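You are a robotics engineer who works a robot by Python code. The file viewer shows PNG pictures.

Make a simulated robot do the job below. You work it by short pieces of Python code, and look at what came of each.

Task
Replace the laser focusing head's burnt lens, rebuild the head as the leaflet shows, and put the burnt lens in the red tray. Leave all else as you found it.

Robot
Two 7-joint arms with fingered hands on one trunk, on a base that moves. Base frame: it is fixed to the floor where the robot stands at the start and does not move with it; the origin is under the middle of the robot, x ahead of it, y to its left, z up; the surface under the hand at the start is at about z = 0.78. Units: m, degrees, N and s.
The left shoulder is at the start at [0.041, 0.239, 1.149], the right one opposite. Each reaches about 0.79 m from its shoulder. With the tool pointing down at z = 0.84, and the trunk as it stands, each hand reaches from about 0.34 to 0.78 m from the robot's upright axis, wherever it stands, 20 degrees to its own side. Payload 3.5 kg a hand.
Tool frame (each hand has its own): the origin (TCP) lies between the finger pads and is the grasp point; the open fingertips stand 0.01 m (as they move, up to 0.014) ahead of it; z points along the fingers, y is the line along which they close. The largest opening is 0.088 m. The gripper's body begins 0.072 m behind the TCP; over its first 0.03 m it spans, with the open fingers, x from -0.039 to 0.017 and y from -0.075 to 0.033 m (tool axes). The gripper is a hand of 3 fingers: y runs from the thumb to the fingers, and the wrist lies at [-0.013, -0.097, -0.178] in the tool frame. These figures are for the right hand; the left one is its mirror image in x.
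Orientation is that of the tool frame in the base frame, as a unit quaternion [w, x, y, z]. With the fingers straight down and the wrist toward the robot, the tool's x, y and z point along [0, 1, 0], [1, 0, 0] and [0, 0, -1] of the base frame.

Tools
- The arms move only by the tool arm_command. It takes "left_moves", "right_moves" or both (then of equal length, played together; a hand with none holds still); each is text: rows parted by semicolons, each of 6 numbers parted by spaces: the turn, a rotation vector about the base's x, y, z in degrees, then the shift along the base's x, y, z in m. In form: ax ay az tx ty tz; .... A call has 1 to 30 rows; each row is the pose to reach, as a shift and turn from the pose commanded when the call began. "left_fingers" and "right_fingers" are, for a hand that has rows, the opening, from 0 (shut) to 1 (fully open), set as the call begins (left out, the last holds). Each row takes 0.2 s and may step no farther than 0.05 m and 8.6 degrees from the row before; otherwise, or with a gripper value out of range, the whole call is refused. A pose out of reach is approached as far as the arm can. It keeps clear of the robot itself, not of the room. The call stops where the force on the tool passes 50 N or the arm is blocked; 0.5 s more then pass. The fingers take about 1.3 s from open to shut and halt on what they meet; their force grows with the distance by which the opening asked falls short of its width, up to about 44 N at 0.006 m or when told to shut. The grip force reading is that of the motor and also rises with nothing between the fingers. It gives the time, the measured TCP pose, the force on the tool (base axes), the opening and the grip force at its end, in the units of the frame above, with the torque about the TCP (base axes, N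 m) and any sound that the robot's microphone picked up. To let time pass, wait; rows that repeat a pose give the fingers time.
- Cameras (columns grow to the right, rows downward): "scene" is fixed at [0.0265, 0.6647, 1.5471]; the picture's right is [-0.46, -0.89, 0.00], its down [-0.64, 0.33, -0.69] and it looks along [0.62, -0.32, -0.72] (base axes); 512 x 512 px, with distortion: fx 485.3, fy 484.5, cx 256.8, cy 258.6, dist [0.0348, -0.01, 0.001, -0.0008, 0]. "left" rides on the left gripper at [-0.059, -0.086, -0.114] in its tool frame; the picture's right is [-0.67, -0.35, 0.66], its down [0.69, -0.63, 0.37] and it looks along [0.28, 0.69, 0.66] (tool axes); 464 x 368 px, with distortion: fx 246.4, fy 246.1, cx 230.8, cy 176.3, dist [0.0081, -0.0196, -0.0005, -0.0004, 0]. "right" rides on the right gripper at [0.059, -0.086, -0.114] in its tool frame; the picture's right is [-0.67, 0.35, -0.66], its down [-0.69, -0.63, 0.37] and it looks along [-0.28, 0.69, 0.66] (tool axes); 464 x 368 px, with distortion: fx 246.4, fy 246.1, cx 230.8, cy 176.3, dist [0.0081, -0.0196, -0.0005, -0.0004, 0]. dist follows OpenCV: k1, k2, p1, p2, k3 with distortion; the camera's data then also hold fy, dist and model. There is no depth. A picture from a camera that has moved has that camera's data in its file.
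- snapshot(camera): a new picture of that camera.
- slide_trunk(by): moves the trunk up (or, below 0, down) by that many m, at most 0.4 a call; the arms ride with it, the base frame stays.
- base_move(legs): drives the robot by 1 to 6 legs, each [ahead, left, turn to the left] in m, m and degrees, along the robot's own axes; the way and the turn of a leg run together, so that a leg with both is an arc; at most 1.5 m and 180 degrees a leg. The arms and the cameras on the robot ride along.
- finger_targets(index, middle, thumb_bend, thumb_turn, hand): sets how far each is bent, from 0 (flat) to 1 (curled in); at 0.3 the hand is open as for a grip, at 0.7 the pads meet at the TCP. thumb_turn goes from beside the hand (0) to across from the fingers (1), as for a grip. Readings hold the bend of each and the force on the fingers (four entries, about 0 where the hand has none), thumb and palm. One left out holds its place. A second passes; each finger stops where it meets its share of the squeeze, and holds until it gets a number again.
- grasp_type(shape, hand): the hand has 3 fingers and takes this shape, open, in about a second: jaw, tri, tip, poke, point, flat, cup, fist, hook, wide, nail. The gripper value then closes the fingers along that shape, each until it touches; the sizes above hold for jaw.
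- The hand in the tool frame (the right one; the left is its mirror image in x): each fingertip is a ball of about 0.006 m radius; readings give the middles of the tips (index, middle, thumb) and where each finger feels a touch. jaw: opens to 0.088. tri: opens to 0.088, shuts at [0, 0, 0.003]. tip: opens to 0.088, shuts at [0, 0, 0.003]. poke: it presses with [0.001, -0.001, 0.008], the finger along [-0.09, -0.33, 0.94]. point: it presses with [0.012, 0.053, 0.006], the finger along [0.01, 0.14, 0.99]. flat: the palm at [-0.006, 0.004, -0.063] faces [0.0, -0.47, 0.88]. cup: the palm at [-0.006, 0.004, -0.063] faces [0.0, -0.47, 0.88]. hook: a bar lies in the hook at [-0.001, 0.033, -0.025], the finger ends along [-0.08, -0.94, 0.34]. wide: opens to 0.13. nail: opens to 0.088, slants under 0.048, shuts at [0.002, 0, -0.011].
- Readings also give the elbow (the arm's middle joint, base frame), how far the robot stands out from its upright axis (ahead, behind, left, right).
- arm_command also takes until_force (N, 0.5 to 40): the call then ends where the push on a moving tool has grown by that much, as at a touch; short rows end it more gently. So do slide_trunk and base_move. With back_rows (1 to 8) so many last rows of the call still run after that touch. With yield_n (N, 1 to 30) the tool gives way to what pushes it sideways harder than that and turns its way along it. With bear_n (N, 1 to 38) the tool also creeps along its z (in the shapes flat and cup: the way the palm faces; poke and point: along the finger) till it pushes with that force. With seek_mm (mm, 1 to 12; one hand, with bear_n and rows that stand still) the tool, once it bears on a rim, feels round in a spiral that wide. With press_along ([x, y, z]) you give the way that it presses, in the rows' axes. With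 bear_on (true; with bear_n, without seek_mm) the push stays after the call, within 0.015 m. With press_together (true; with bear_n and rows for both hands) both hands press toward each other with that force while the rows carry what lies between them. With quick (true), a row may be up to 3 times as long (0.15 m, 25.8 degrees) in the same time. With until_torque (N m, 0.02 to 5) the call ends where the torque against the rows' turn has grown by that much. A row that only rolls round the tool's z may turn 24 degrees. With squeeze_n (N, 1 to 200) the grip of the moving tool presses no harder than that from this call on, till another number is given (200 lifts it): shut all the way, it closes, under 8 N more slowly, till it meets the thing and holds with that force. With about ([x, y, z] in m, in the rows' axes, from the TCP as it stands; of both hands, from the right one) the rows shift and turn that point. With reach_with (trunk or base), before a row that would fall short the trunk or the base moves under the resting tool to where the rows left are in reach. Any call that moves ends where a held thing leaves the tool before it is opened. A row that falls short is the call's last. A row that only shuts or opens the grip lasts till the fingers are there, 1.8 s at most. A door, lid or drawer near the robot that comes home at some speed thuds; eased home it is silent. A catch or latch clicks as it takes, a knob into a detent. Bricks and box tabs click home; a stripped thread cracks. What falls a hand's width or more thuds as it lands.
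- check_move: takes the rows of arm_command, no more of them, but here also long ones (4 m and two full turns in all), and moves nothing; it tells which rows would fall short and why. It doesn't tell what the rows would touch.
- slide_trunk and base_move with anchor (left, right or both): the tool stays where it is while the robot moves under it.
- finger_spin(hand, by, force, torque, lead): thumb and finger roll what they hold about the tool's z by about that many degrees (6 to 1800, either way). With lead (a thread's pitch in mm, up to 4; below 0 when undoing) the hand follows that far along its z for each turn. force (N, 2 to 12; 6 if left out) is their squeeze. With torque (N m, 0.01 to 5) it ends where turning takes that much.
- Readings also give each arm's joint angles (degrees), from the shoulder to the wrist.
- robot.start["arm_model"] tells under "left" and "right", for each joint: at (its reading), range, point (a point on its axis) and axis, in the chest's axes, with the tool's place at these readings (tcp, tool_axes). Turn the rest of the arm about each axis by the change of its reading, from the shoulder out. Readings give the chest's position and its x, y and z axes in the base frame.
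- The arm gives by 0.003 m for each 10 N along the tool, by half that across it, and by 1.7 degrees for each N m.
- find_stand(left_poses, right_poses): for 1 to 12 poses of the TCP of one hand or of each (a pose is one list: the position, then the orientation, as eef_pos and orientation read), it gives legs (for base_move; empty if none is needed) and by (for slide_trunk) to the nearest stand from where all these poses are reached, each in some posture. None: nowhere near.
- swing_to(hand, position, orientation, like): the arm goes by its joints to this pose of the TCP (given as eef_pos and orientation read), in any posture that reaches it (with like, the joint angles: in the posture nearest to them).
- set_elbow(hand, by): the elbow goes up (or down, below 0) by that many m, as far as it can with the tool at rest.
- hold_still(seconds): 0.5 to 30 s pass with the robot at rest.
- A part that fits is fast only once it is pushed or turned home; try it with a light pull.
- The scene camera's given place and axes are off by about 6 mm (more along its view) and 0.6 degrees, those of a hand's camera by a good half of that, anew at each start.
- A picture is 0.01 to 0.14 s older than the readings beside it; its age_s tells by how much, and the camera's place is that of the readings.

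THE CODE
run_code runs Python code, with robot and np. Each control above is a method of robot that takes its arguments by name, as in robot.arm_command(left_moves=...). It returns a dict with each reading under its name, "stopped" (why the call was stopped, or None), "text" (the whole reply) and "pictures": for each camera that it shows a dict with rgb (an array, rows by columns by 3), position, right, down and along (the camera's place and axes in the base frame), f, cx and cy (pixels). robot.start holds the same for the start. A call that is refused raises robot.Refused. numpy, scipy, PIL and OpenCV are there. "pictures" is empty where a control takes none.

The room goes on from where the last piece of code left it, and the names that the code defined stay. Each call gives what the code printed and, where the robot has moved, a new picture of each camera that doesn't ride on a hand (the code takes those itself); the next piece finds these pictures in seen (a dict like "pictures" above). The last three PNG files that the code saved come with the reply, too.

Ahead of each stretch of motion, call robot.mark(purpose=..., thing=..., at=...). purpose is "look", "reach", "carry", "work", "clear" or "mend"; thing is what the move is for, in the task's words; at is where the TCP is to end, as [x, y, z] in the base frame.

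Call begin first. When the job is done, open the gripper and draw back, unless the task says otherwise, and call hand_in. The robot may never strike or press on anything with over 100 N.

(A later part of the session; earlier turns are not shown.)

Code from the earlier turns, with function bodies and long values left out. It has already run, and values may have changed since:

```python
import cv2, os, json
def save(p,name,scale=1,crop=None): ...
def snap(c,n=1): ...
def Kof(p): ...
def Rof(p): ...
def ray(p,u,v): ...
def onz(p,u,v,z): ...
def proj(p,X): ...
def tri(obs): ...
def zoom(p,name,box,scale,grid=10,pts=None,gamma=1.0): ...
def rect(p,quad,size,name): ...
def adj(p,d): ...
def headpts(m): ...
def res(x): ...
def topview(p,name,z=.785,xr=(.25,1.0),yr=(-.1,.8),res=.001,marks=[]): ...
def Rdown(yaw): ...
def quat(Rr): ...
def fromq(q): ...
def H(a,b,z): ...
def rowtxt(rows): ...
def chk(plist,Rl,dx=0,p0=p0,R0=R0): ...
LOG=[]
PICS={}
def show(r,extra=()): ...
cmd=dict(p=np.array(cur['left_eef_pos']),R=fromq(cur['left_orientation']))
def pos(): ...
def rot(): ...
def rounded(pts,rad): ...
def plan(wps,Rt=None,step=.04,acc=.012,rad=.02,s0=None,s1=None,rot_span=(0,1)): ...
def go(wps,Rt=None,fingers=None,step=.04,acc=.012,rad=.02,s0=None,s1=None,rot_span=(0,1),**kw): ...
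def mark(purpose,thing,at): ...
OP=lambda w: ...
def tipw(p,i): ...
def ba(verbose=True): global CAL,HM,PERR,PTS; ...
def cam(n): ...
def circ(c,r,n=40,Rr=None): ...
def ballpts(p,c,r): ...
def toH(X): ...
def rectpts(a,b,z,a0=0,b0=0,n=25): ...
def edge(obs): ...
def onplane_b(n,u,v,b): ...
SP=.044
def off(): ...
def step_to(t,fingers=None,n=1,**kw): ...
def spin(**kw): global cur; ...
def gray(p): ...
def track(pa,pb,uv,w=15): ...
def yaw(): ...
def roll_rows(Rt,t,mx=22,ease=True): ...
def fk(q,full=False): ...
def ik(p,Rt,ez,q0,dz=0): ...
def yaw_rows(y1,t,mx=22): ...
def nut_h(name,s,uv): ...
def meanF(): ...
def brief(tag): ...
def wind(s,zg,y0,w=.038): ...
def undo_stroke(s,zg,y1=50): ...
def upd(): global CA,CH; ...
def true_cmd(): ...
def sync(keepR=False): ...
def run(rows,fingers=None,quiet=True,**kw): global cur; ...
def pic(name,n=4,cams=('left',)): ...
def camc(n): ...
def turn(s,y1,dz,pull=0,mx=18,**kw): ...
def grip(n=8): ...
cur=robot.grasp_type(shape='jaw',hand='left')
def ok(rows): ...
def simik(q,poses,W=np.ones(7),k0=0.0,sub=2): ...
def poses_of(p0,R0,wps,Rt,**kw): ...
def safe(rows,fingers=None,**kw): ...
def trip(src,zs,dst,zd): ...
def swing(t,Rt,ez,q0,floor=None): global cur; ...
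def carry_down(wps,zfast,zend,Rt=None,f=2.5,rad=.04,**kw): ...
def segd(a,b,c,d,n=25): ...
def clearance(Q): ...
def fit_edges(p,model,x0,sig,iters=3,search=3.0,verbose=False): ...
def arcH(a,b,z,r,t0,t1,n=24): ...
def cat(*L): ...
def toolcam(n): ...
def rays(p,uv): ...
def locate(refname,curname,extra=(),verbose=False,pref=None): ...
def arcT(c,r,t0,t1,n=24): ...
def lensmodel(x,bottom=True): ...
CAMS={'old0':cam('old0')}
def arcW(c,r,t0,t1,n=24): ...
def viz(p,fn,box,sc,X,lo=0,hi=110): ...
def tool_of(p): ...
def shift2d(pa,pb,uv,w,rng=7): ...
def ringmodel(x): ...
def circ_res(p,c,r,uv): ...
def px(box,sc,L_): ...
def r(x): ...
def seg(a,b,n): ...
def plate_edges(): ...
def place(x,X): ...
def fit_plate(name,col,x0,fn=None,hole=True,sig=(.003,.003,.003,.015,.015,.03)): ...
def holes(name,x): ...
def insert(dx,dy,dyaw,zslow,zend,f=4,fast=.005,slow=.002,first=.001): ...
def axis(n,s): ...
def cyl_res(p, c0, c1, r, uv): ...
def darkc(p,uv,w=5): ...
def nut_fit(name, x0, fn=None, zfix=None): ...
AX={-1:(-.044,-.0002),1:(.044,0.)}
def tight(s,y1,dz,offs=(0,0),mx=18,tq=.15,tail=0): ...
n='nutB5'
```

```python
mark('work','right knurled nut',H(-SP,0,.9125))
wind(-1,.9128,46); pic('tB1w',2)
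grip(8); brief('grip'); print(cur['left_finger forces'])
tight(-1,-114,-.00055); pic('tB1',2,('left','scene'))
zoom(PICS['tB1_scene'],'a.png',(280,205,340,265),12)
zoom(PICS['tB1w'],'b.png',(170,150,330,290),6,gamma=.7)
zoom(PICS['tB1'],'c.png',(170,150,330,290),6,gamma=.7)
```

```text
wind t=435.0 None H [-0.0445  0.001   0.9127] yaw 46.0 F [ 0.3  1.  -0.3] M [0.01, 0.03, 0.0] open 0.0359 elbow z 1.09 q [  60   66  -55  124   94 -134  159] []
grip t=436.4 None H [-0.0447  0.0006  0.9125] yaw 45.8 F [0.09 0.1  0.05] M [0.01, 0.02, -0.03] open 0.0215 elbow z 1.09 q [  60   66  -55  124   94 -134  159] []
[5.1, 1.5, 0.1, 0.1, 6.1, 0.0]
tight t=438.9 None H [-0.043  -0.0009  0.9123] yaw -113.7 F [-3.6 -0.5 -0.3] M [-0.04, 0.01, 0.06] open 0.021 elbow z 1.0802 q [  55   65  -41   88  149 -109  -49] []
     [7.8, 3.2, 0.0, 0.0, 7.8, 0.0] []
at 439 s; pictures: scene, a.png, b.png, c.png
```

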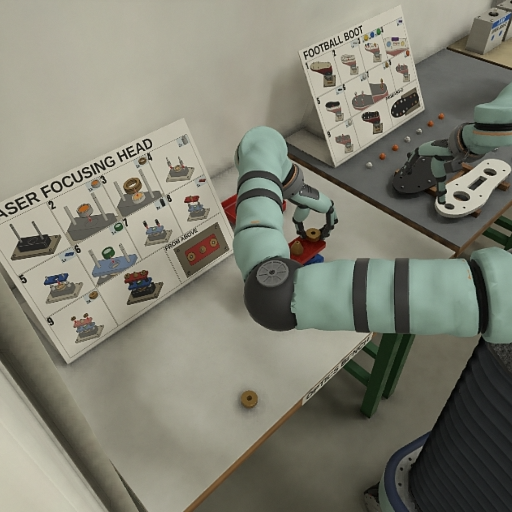

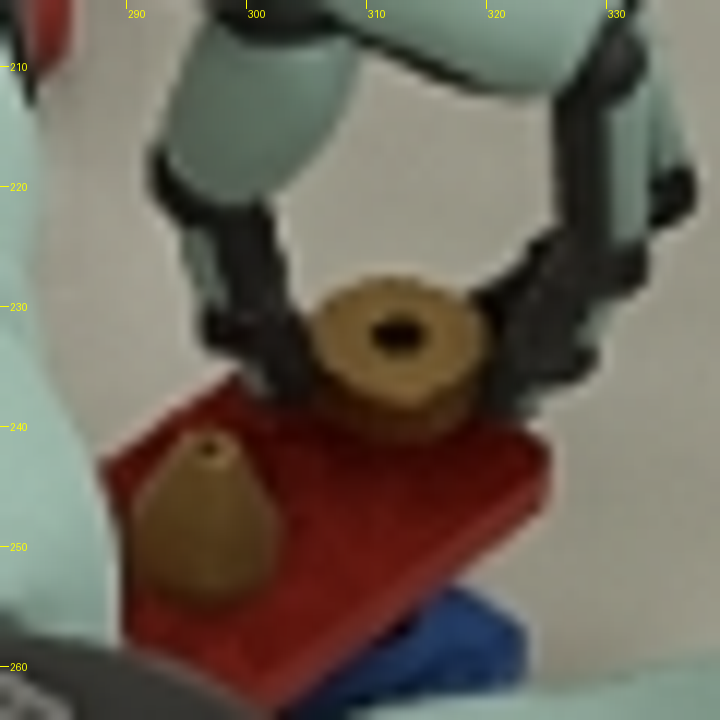

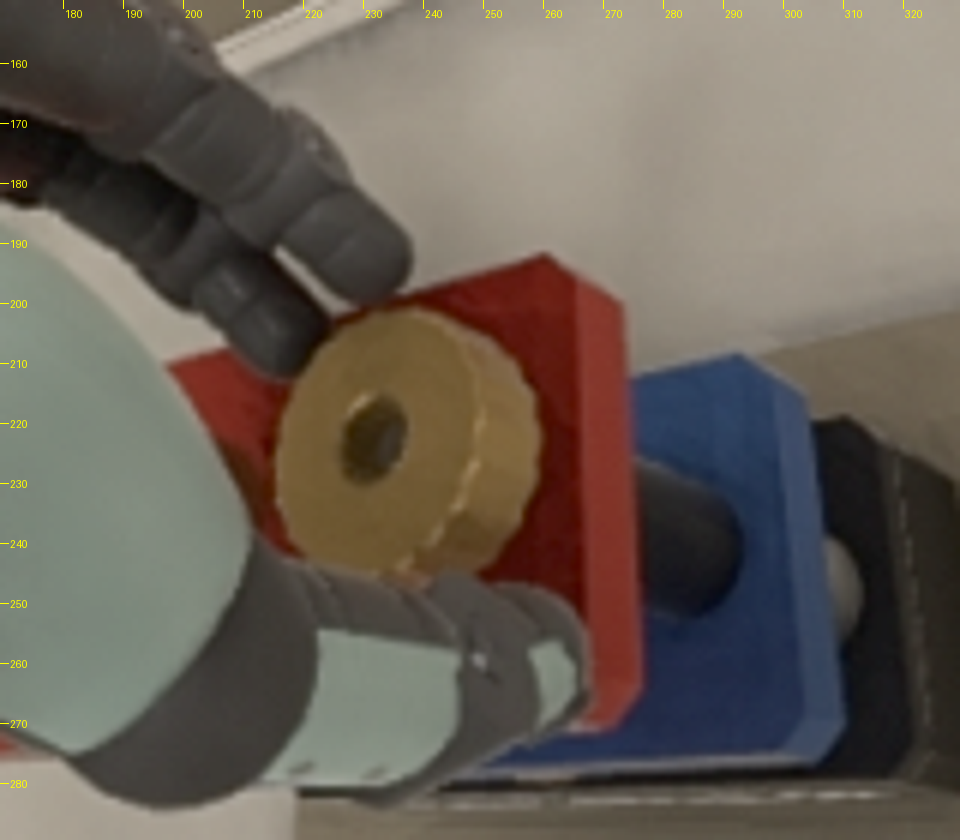

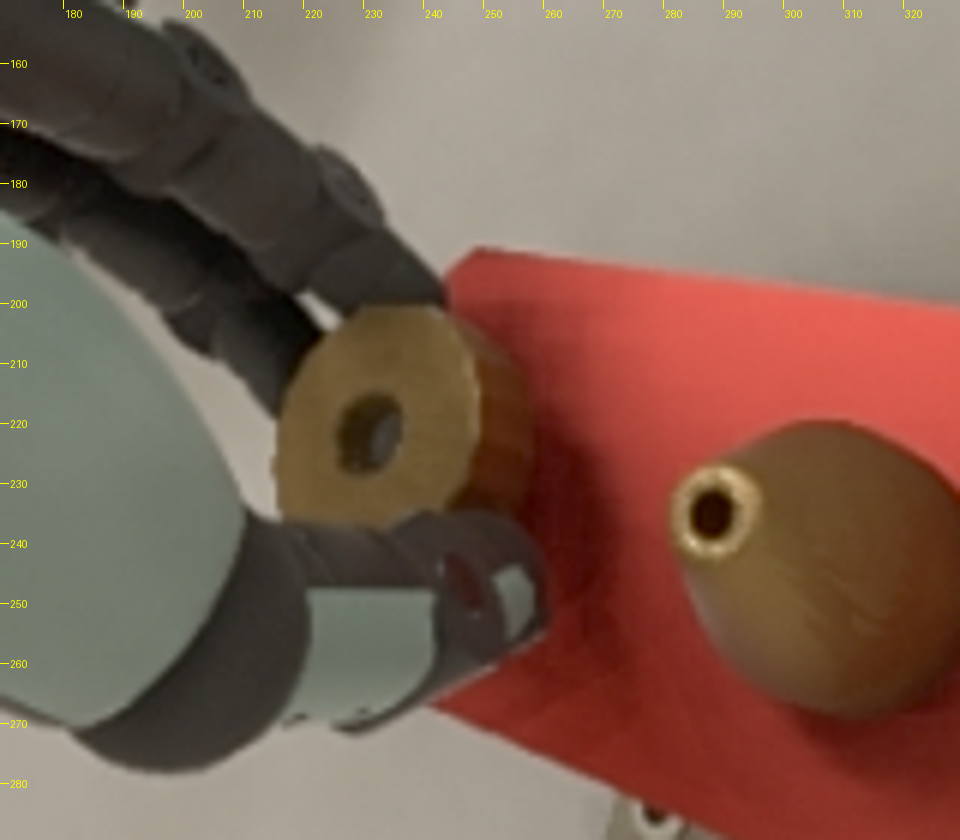

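```python
for n in ['tB0','tB1w','tB1']:
    r=nut_fit(n,[.001,-.001,-.002],'n_%s.png'%n); print(n,r,toH(PICS[n]['tcp']))
print(list(PICS.keys())); print(list(CAMS.keys()))
```

```text
tB0 hole px [232.9 223.3] centre in tool mm [ 1.18 -0.04 -2.  ]
tB0 [ 0.0012 -0.     -0.002 ] [-0.0444 -0.001   0.9138]
tB1w hole px [231.5 223.3] centre in tool mm [ 2.07  0.75 -2.  ]
tB1w [ 0.0021  0.0008 -0.002 ] [-0.0445  0.001   0.9127]
tB1 hole px [230.6 221.7] centre in tool mm [ 2.16  2.14 -2.  ]
tB1 [ 0.0022  0.0021 -0.002 ] [-0.043  -0.0009  0.9123]
['start', 'start_right', 'b', 'b_right', 'b_scene', 'c', 'S', 'd', 'e', 'f', 'f_scene', 'g', 'h', 'i', 'j', 'k', 'l', 'm', 'n', 'o', 'p', 'q', 'r', 'o2', 's', 'red0', 'red1', 'red2', 't', 't_scene', 'u', 'spA0', 'spA1', 'spA2', 'v', 'v_scene', 'spB0', 'spB1', 'spB2', 'w', 'w_scene', 'blue0', 'blue1', 'blue2', 'x', 'x_scene', 'ring0', 'ring1', 'ring2', 'ring2_scene', 'y', 'old0', 'old1', 'old2', 'old2_scene', 'z', 'z_scene', 'new0', 'new1', 'new2', 'new3', 'new4', 'ring3', 'ring3_scene', 'ring4', 'ring5', 'ring6', 'ring7', 'blue3', 'blue4', 'blue5', 'blue6', 'spA3', 'spA3_scene', 'spA4', 'spA5', 'spA6', 'spB3', 'spB5', 'spB6', 'spB7', 'red3', 'red3_scene', 'red4', 'red5', 'nutB1', 'nutB1_scene', 'nutB2', 'nutB3', 'nutB4', 'nutB5', 'tB0', 'tB0_scene', 'tB1w', 'tB1', 'tB1_scene']
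['old0', 'old1', 'new1', 'new2', 'new3', 'y', 'x', 'new4', 'ring0', 'ring1', 'ring5', 'ring6', 'ring7', 'blue0', 'blue1', 'blue4', 'blue5', 'blue6', 'spA0', 'spA1', 'spA5', 'spB0', 'spB1', 'spB5', 'spB6', 'red0', 'red1', 'red4', 'red5', 'nutB3', 'nutB4']
at 439 s; pictures: n_tB0.png, n_tB1w.png, n_tB1.png
```

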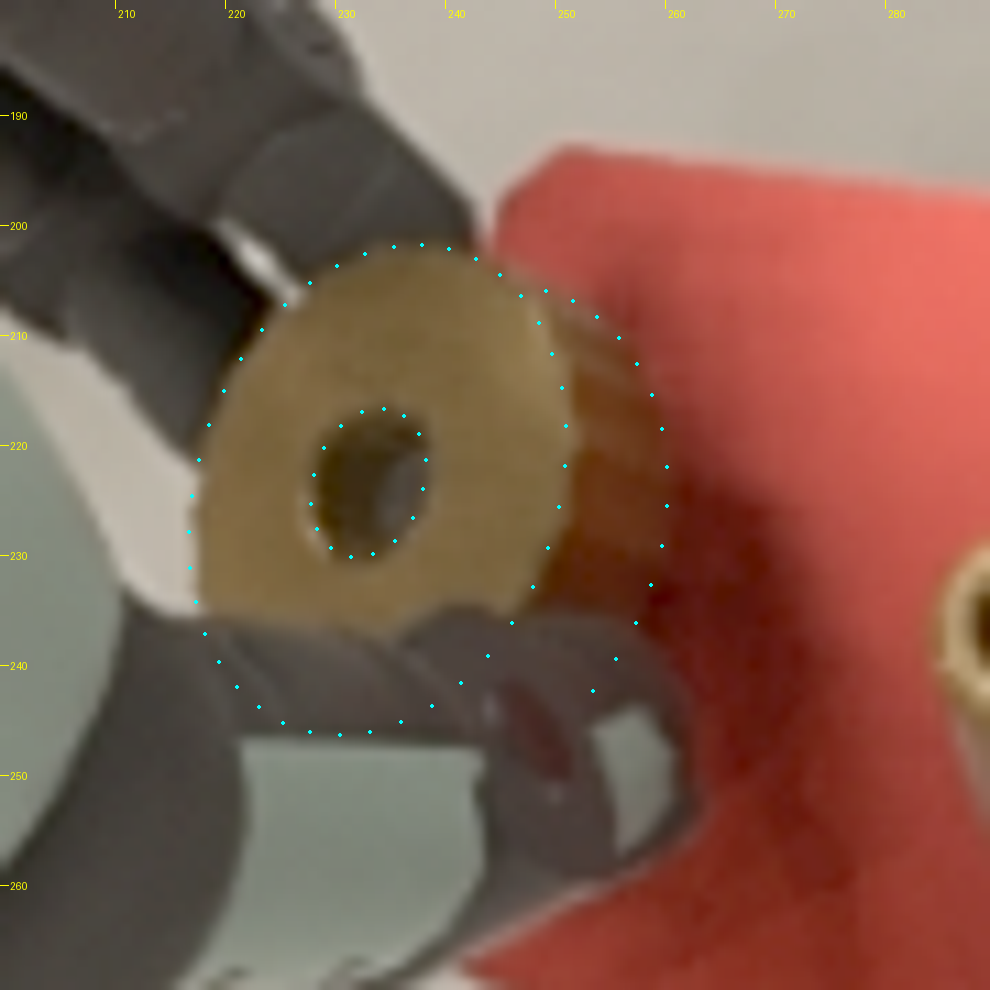

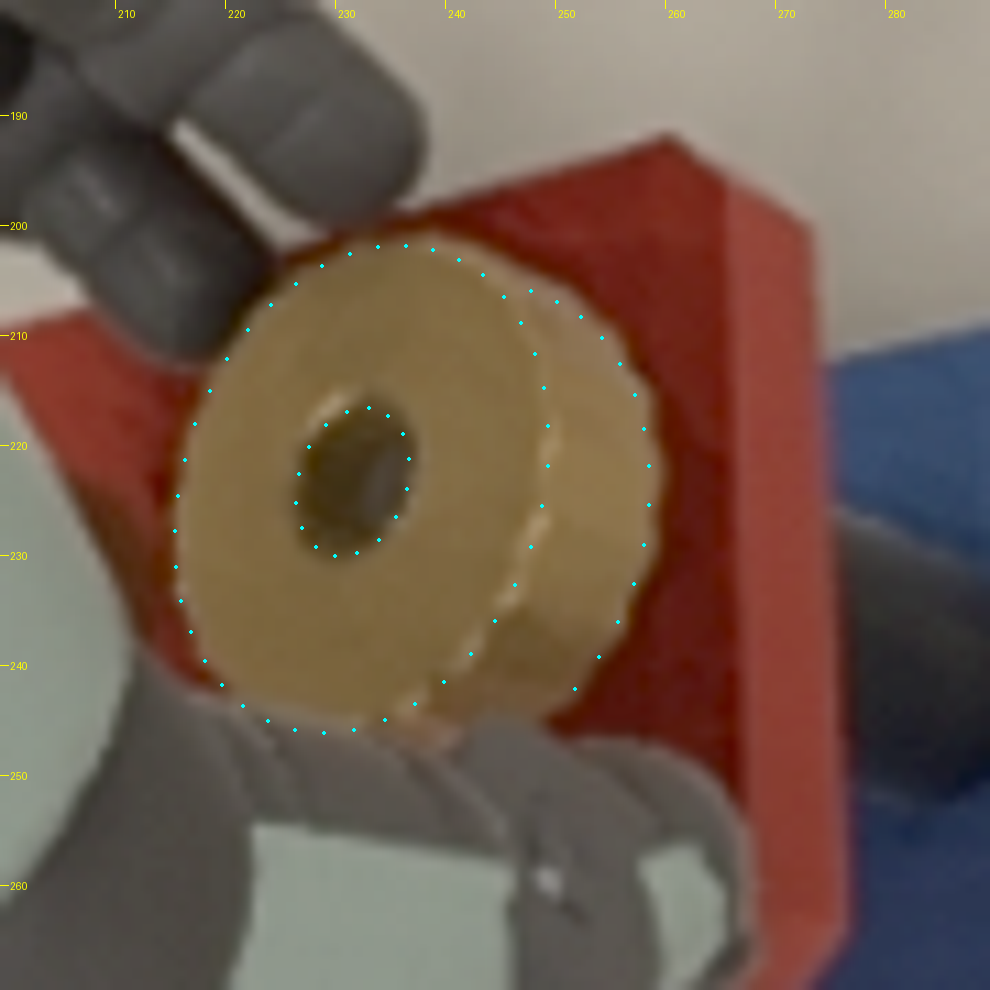

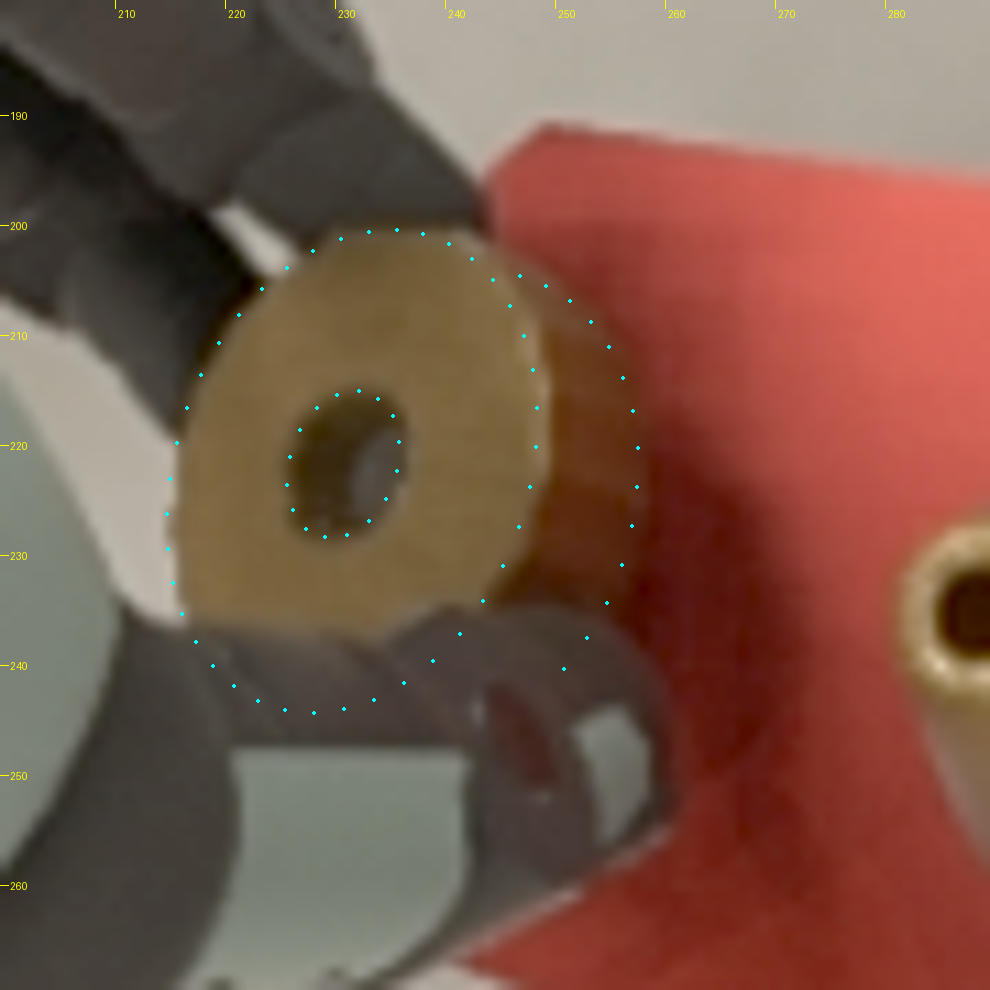

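```python
AX[-1]=(-.0438,-.0007)
def stroke(s,y0,y1,zg,n=8,tq=.15,w=.038):
    wind(s,zg,y0,w); grip(n); tight(s,y1,-1.25e-3*(y0-y1)/360,tq=tq); return cur['stopped']
z=.9130
for k in range(2):
    st=stroke(-1,46,-114,z); z-=.0005
    if st: break
pic('tB3',3,('left','scene'))
nut_fit('tB3',[.001,-.001,-.002],'b.png')
zoom(PICS['tB3_scene'],'a.png',(280,205,340,265),12)
```

```text
wind t=442.3 None H [-0.0437 -0.0004  0.912 ] yaw 45.7 F [-0.2  0.1  0.3] M [-0.01, 0.0, 0.01] open 0.0373 elbow z 1.0967 q [  60   67  -55  125   93 -133  159] []
tight t=446.6 None H [-0.0441 -0.001   0.9124] yaw -113.9 F [-1.6  3.3  0.6] M [0.04, 0.01, 0.05] open 0.0209 elbow z 1.0817 q [  55   65  -41   88  149 -109  -49] []
     [3.4, 2.8, 0.1, 0.0, 8.3, 0.1] []
wind t=449.9 None H [-0.0445  0.0002  0.9125] yaw 46.2 F [-0.5  0.3  0.6] M [-0.02, -0.03, 0.01] open 0.0382 elbow z 1.0981 q [  60   66  -56  125   93 -133  160] []
tight t=453.9 None H [-0.0438 -0.0016  0.9123] yaw -113.8 F [-0.7  3.7  0.2] M [0.02, -0.02, 0.03] open 0.0219 elbow z 1.0808 q [  55   65  -41   88  149 -108  -49] []
     [4.8, 1.7, 0.0, 0.0, 8.3, 0.0] []
tB3 hole px [230.7 222.1] centre in tool mm [ 2.23  1.86 -2.  ]
at 454 s; pictures: scene, b.png, a.png
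```

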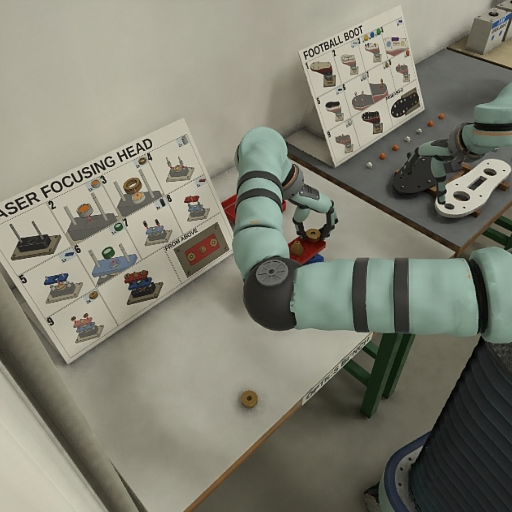

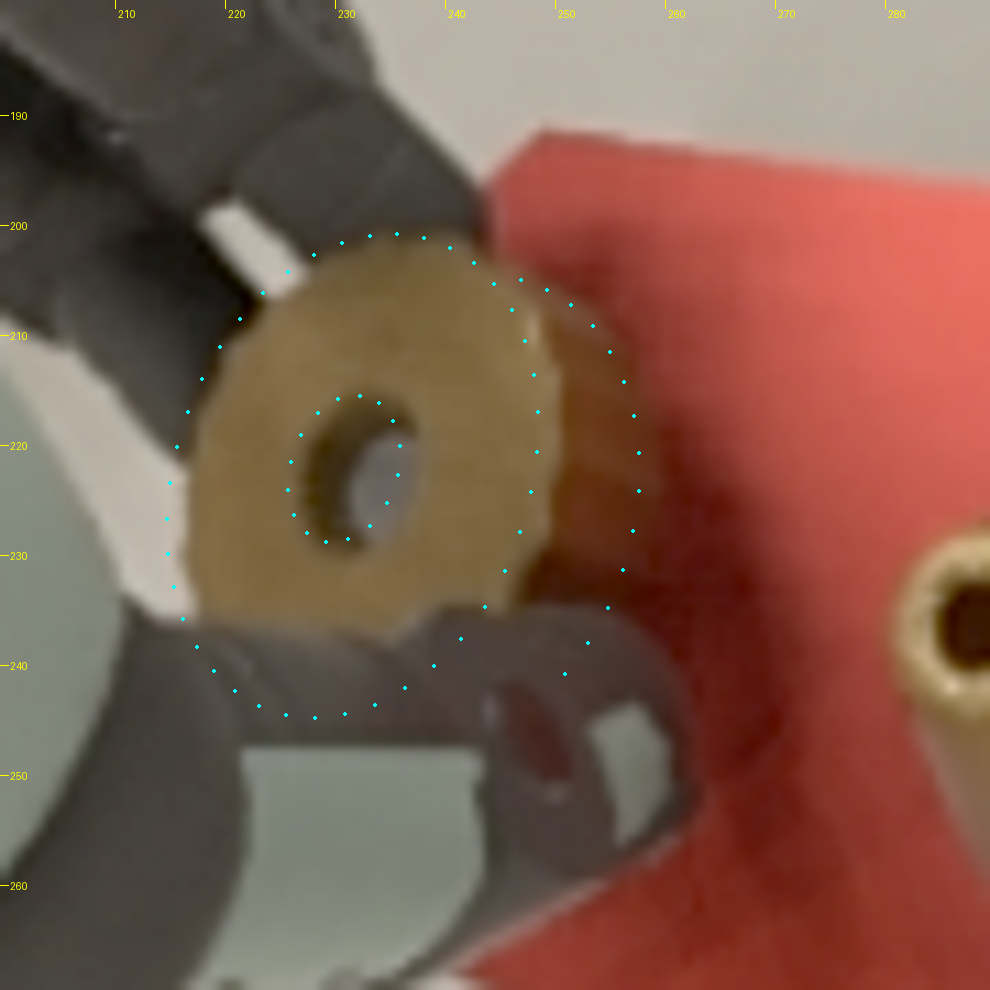

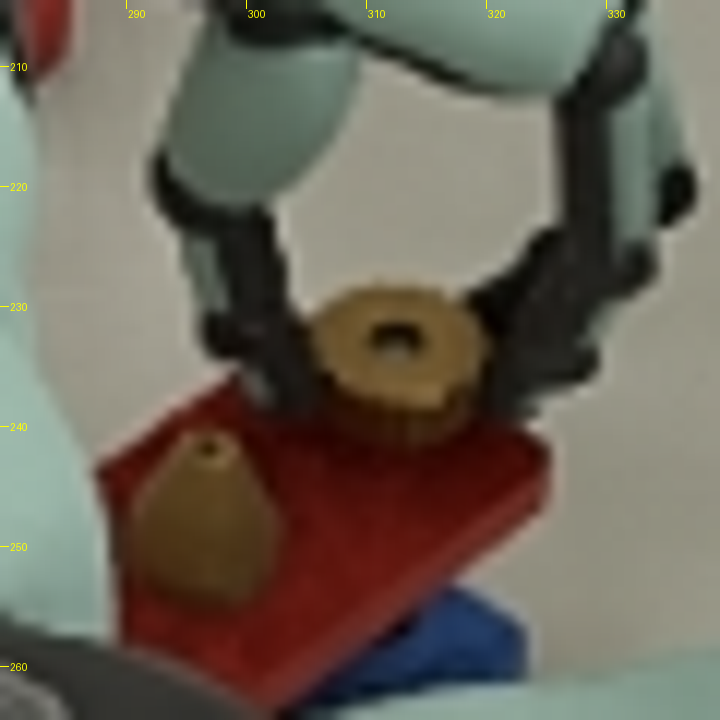

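```python
AX[-1]=(-.0436,-.0005)
z=.9122
for k in range(3):
    st=stroke(-1,46,-114,z,n=10); z-=.0005
    if st: break
pic('tB6',3,('left','scene'))
nut_fit('tB6',[.001,-.001,-.002],'b.png')
zoom(PICS['tB6_scene'],'a.png',(280,205,340,265),12)
```

```text
wind t=457.4 None H [-0.0448 -0.0005  0.9126] yaw 46.0 F [-0.6 -0.2  0.1] M [-0.03, 0.02, 0.0] open 0.0362 elbow z 1.0936 q [  61   67  -56  125   93 -132  159] []
tight t=461.4 None H [-0.0434 -0.0012  0.9117] yaw -114.2 F [ 0.  -2.7 -0.6] M [-0.02, 0.02, 0.04] open 0.0208 elbow z 1.0844 q [  56   66  -43   88  149 -108  -50] []
     [5.5, 2.9, 0.0, 0.0, 5.6, 0.0] []
wind t=464.7 None H [-0.0434  0.0007  0.9111] yaw 46.0 F [ 0.7 -1.2  0.6] M [0.03, 0.0, 0.0] open 0.0389 elbow z 1.0964 q [  61   67  -56  125   93 -132  159] []
tight t=468.7 None H [-0.0438  0.0002  0.9107] yaw -114.1 F [ 2.2 -0.8  0.2] M [-0.02, -0.01, -0.01] open 0.0205 elbow z 1.0857 q [  56   66  -43   88  149 -107  -50] []
     [5.9, 3.4, 0.0, 0.0, 9.6, 0.0] []
wind t=472.2 None H [-0.0437  0.0001  0.9099] yaw 46.1 F [-0.8 -0.7  0.8] M [-0.03, -0.04, 0.05] open 0.0374 elbow z 1.1011 q [  61   67  -57  125   93 -132  159] []
tight t=476.0 None H [-0.0433 -0.0013  0.9107] yaw -114.1 F [-1.5  2.1  0.1] M [0.0, 0.06, 0.05] open 0.0202 elbow z 1.0868 q [  57   66  -44   88  149 -107  -50] []
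     [6.0, 3.7, 0.0, 0.1, 9.6, 0.0] []
tB6 hole px [232.  221.2] centre in tool mm [ 1.14  1.69 -2.  ]
at 476 s; pictures: scene, b.png, a.png
```

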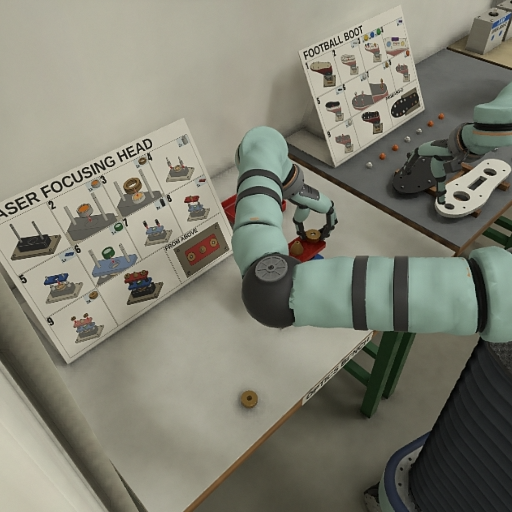

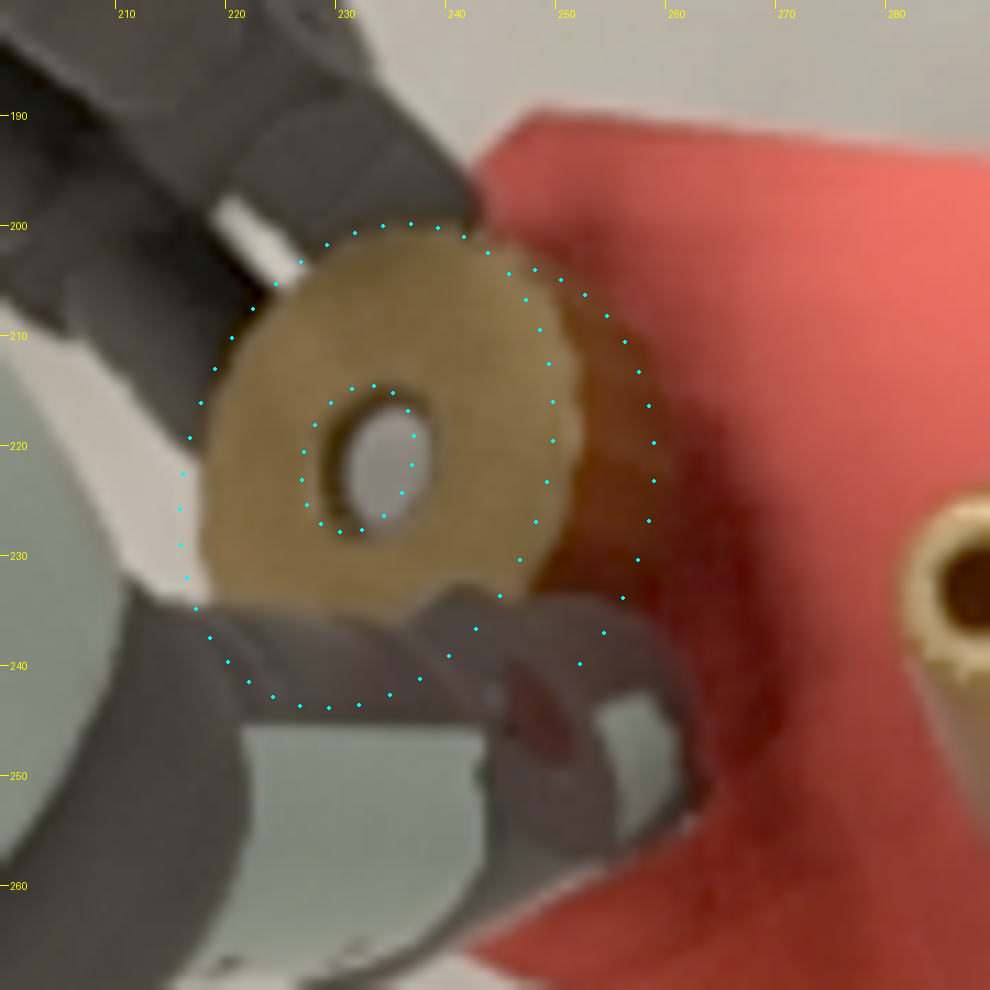

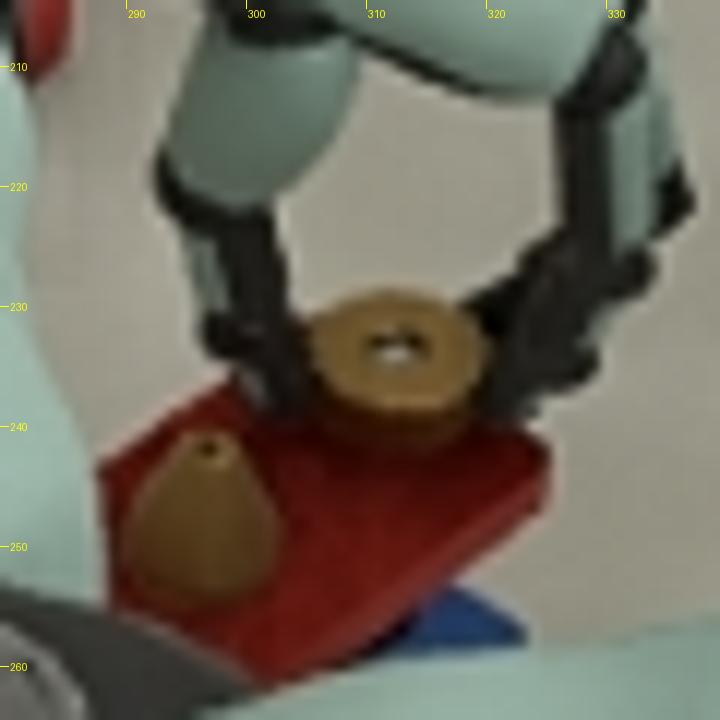

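```python
wind(-1,.9108,46); grip(16); tight(-1,-114,-.0005,mx=13,tq=.25)
pic('tB7',3,('left','scene'))
nut_fit('tB7',[.001,-.001,-.002],'b.png')
zoom(PICS['tB7_scene'],'a.png',(280,205,340,265),12)
```

```text
wind t=479.4 None H [-0.0439 -0.0005  0.9113] yaw 46.1 F [ 0.1  0.3 -0.1] M [0.04, 0.01, -0.03] open 0.0368 elbow z 1.1011 q [  62   67  -57  125   93 -132  160] []
tight t=484.7 None H [-0.042  -0.0019  0.9103] yaw -114.0 F [-9.2  4.5  1.2] M [0.02, 0.01, 0.27] open 0.0191 elbow z 1.0864 q [  56   66  -44   87  149 -107  -51] []
     [8.2, 8.4, 0.0, 0.0, 21.4, 0.1] []
tB7 hole px [233.1 226.8] centre in tool mm [ 2.06 -2.1  -2.  ]
at 485 s; pictures: scene, b.png, a.png
```

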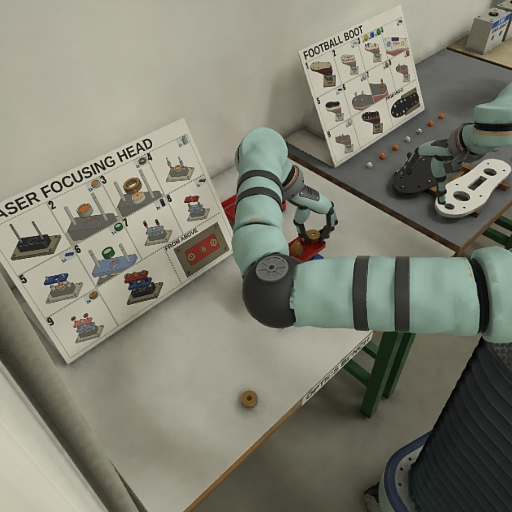

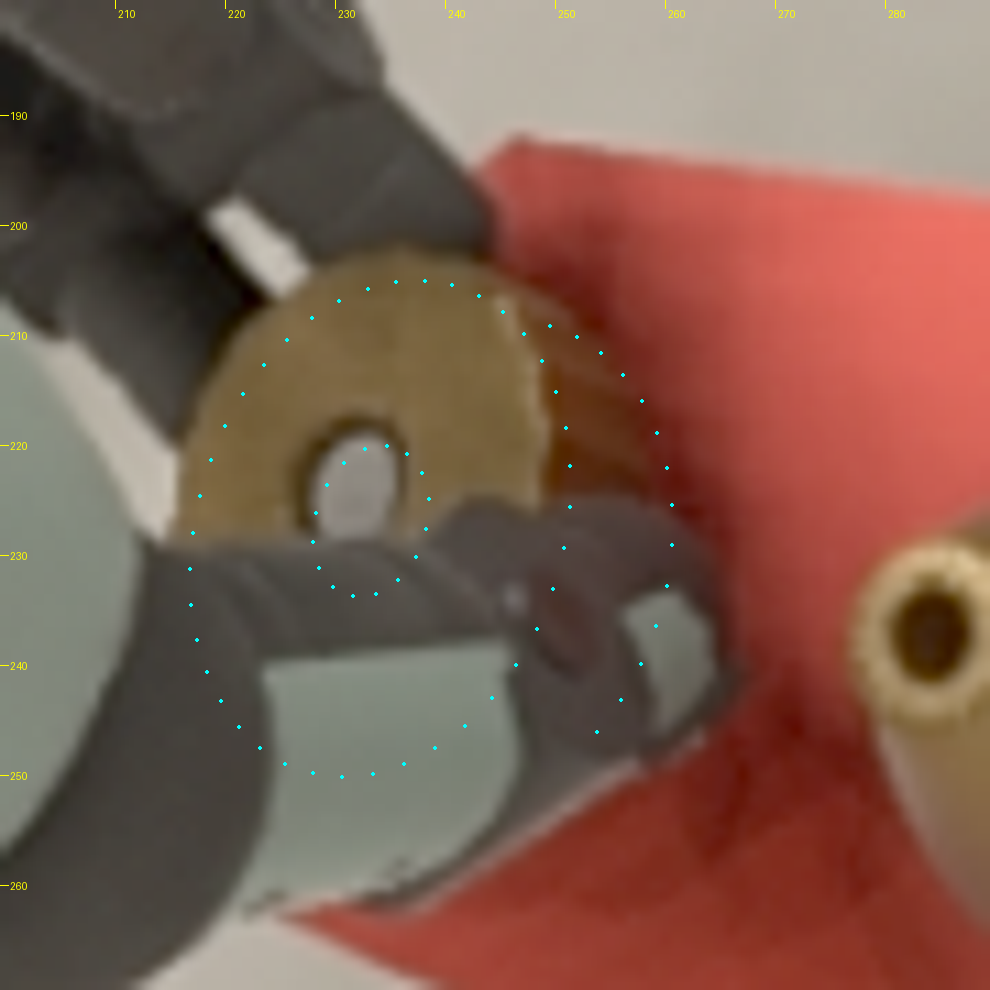

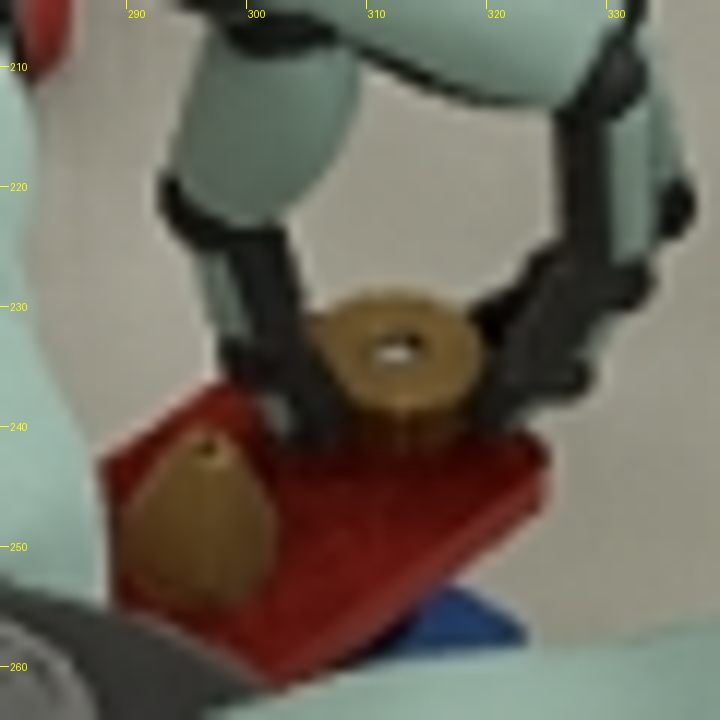

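```python
import re
for i,l in enumerate(LOG[:60]):
    g=lambda k: re.search(k+r': (.*)',l).group(1) if re.search(k+r': (.*)',l) else None
    tail=[x for x in l.split('chest axes')[1].split('\n')[1:] if x.strip()] if 'chest axes' in l else ''
    try: q=json.loads(g('left_orientation')) 
    except Exception:
        import json; q=json.loads(g('left_orientation'))
    yw=(fromq(q)*Rdown(0).inv()).as_euler('zyx',degrees=True)[0]
    print(i,g('time_s'),toH(np.array(json.loads(g('left_eef_pos')))),'yaw %.0f'%yw,'M',g('left_moment'),'op',g('left_opening'),'gf',g('left_grasp_force'),tail)
zoom(PICS['c'],'a.png',(150,120,400,330),4,gamma=.7)
zoom(PICS['d'],'b.png',(150,120,400,330),4,gamma=.7)
```

```text
0 4.6 [ 0.0544 -0.0306  0.9737] yaw 16 M [0.0, 0.02, 0.01] op 0.0558 gf 0.0 []
1 6.8 [ 0.0434 -0.0017  0.9158] yaw 16 M [0.02, 0.01, 0.01] op 0.0431 gf 0.1 []
2 7.5 [ 0.0438 -0.0015  0.9134] yaw 16 M [0.0, -0.02, 0.04] op 0.0322 gf 0.0 []
3 56.4 [0.0448 0.0001 0.9161] yaw 16 M [0.02, 0.04, -0.01] op 0.0357 gf 0.1 ['fingers rolled: -360.0', 'strokes: 5']
4 56.9 [ 0.0447 -0.0015  0.9141] yaw 16 M [-0.02, -0.06, -0.01] op 0.0357 gf 0.2 []
5 121.2 [ 0.0449 -0.002   0.9165] yaw 56 M [0.01, 0.01, -0.02] op 0.0328 gf 0.0 ['fingers rolled: -400.0', 'strokes: 7']
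6 123.3 [ 0.044  -0.0003  0.9142] yaw -34 M [-0.04, 0.0, -0.03] op 0.0368 gf 0.1 []
7 125.2 [0.0443 0.0007 0.9155] yaw -34 M [0.02, 0.0, 0.01] op 0.0226 gf 8.3 []
8 125.9 [0.044  0.0004 0.9159] yaw -24 M [0.01, -0.01, -0.05] op 0.0226 gf 8.1 []
9 127.7 [ 0.0449 -0.0035  0.916 ] yaw 56 M [0.01, -0.02, -0.02] op 0.022 gf 7.8 []
10 128.7 [ 0.0451 -0.0033  0.9163] yaw 56 M [0.01, 0.0, -0.04] op 0.022 gf 7.8 ["stopped in row 3 (left hand): the force on the tool changed by as much as was asked; the commanded pose now lies on the row's line, as far along as the tool got"]
11 131.0 [ 0.0427 -0.0017  0.9646] yaw 56 M [-0.03, 0.0, 0.02] op 0.0405 gf 0.0 []
12 135.6 [0.0444 0.0007 0.914 ] yaw -100 M [-0.03, 0.01, 0.0] op 0.0367 gf 0.0 []
13 137.1 [0.0443 0.0008 0.9144] yaw -100 M [0.01, -0.02, 0.02] op 0.0214 gf 8.1 []
14 139.7 [0.04   0.004  0.9183] yaw 70 M [-0.08, -0.01, -0.08] op 0.0203 gf 8.1 []
15 143.8 [0.0437 0.001  0.917 ] yaw -100 M [0.0, -0.03, -0.01] op 0.0386 gf 0.1 []
16 144.4 [ 0.0434 -0.0005  0.9143] yaw -100 M [-0.02, 0.02, 0.0] op 0.0285 gf 0.0 []
17 147.0 [ 0.0438 -0.0008  0.9162] yaw 50 M [0.03, 0.02, -0.06] op 0.0216 gf 7.9 []
18 151.8 [ 0.0438 -0.      0.9165] yaw -100 M [0.01, 0.01, -0.04] op 0.0377 gf 0.1 []
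19 153.3 [0.0436 0.0002 0.9161] yaw -100 M [-0.01, 0.03, 0.0] op 0.0218 gf 8.1 []
20 156.0 [0.0451 0.0006 0.9187] yaw 50 M [0.02, 0.01, 0.01] op 0.0215 gf 8.1 []
21 157.6 [0.042  0.0008 0.9414] yaw 50 M [-0.02, 0.02, 0.0] op 0.0203 gf 7.7 []
22 161.3 [ 0.2351 -0.1129  0.8136] yaw 16 M [-0.01, 0.02, 0.04] op 0.0204 gf 7.8 []
23 163.2 [ 0.236  -0.1137  0.7942] yaw 16 M [-0.02, -0.01, 0.0] op 0.0212 gf 7.9 ["stopped in row 6 (left hand): the force on the tool changed by as much as was asked; the commanded pose now lies on the row's line, as far along as the tool got"]
24 166.6 [ 0.1891 -0.0889  0.9712] yaw 16 M [0.02, 0.0, -0.01] op 0.0393 gf 0.1 []
25 170.8 [-0.0459 -0.0022  0.9114] yaw -100 M [0.02, 0.04, -0.01] op 0.0394 gf 0.0 []
26 171.4 [-0.0437 -0.0001  0.9106] yaw -100 M [0.0, 0.01, 0.03] op 0.0276 gf 0.1 []
27 172.9 [-0.0453 -0.0006  0.9108] yaw -86 M [-0.05, 0.03, -0.03] op 0.0187 gf 11.7 []
28 175.4 [-0.0429  0.0002  0.9119] yaw 56 M [0.03, -0.04, 0.02] op 0.0192 gf 16.4 []
29 179.4 [-0.046   0.0009  0.9112] yaw -102 M [-0.03, 0.01, -0.05] op 0.0379 gf 0.1 []
30 180.9 [-0.0464  0.0013  0.9112] yaw -102 M [0.02, -0.02, 0.03] op 0.0233 gf 8.6 []
31 183.3 [-0.0443  0.001   0.9126] yaw 56 M [0.01, -0.01, -0.04] op 0.0225 gf 7.8 []
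32 186.9 [-0.0449  0.0008  0.913 ] yaw -102 M [0.02, -0.04, 0.02] op 0.0376 gf 0.0 []
33 188.6 [-0.045   0.0011  0.9128] yaw -102 M [0.0, -0.01, 0.06] op 0.0221 gf 7.8 []
34 190.9 [-0.0425  0.      0.9138] yaw 56 M [0.02, -0.02, -0.05] op 0.0211 gf 8.2 []
35 194.1 [-0.0446 -0.0003  0.9127] yaw -102 M [0.0, -0.02, 0.01] op 0.0378 gf 0.1 []
36 195.2 [-0.0443 -0.0005  0.9127] yaw -102 M [-0.02, 0.02, -0.01] op 0.0205 gf 7.9 []
37 197.6 [-0.0442  0.0015  0.9127] yaw 56 M [-0.01, -0.02, 0.01] op 0.0214 gf 8.0 []
38 201.2 [-0.0445  0.001   0.9129] yaw -114 M [0.0, 0.0, -0.01] op 0.0366 gf 0.0 []
39 202.7 [-0.0453 -0.0007  0.9134] yaw -114 M [-0.02, -0.02, -0.04] op 0.0226 gf 8.6 []
40 205.4 [-0.0432 -0.0002  0.9149] yaw 46 M [0.02, -0.03, -0.05] op 0.0217 gf 7.9 []
41 209.1 [-0.0435  0.0008  0.914 ] yaw -114 M [-0.02, -0.04, 0.01] op 0.0401 gf 0.1 []
42 210.8 [-0.0435  0.0009  0.9138] yaw -114 M [-0.02, 0.03, -0.06] op 0.0221 gf 7.9 []
43 213.4 [-0.043  -0.0011  0.914 ] yaw 46 M [0.04, -0.05, -0.05] op 0.0231 gf 7.7 []
44 216.6 [-0.0448  0.0011  0.915 ] yaw -114 M [0.0, -0.01, 0.0] op 0.0375 gf 0.0 []
45 218.1 [-0.0452  0.0011  0.9157] yaw -114 M [0.0, -0.02, 0.03] op 0.0196 gf 7.8 []
46 220.9 [-0.0428  0.0007  0.9167] yaw 46 M [0.03, 0.02, -0.03] op 0.0217 gf 8.0 []
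47 224.7 [-0.0451 -0.0014  0.9155] yaw -114 M [0.02, 0.04, -0.04] op 0.0371 gf 0.0 []
48 226.2 [-0.0446  0.0012  0.9144] yaw -114 M [0.04, 0.03, 0.05] op 0.0236 gf 8.1 []
49 229.1 [-0.0425  0.0013  0.918 ] yaw 46 M [0.0, 0.02, 0.01] op 0.0226 gf 8.6 []
50 230.4 [-0.0448 -0.0007  0.9339] yaw 46 M [0.03, 0.01, -0.02] op 0.0226 gf 7.9 []
51 233.9 [ 0.1797 -0.1151  0.8017] yaw 16 M [-0.03, 0.03, -0.03] op 0.0226 gf 8.0 []
52 235.3 [ 0.1794 -0.1152  0.7938] yaw 16 M [-0.01, 0.01, -0.04] op 0.0225 gf 8.7 ["stopped in row 4 (left hand): the force on the tool changed by as much as was asked; the commanded pose now lies on the row's line, as far along as the tool got"]
53 237.5 [ 0.1786 -0.1151  0.8394] yaw 16 M [0.03, 0.02, 0.01] op 0.0414 gf 0.1 []
54 240.7 [-0.0009 -0.0011  0.9248] yaw 16 M [-0.01, -0.03, 0.01] op 0.067 gf 0.0 []
55 241.8 [-0.0002  0.0003  0.9003] yaw 16 M [-0.01, -0.02, 0.01] op 0.067 gf 0.0 []
56 243.4 [-0.     -0.0001  0.9005] yaw 16 M [0.0, 0.0, 0.01] op 0.0442 gf 12.1 []
57 245.0 [0.0008 0.0001 0.9253] yaw 16 M [0.0, 0.01, -0.03] op 0.0439 gf 11.8 []
58 247.6 [0.1713 0.0849 0.8256] yaw 16 M [-0.04, 0.01, 0.0] op 0.0434 gf 11.9 []
59 249.3 [0.1708 0.0823 0.8188] yaw 16 M [-0.01, -0.01, -0.02] op 0.0434 gf 11.8 []
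at 485 s; pictures: a.png, b.png
```

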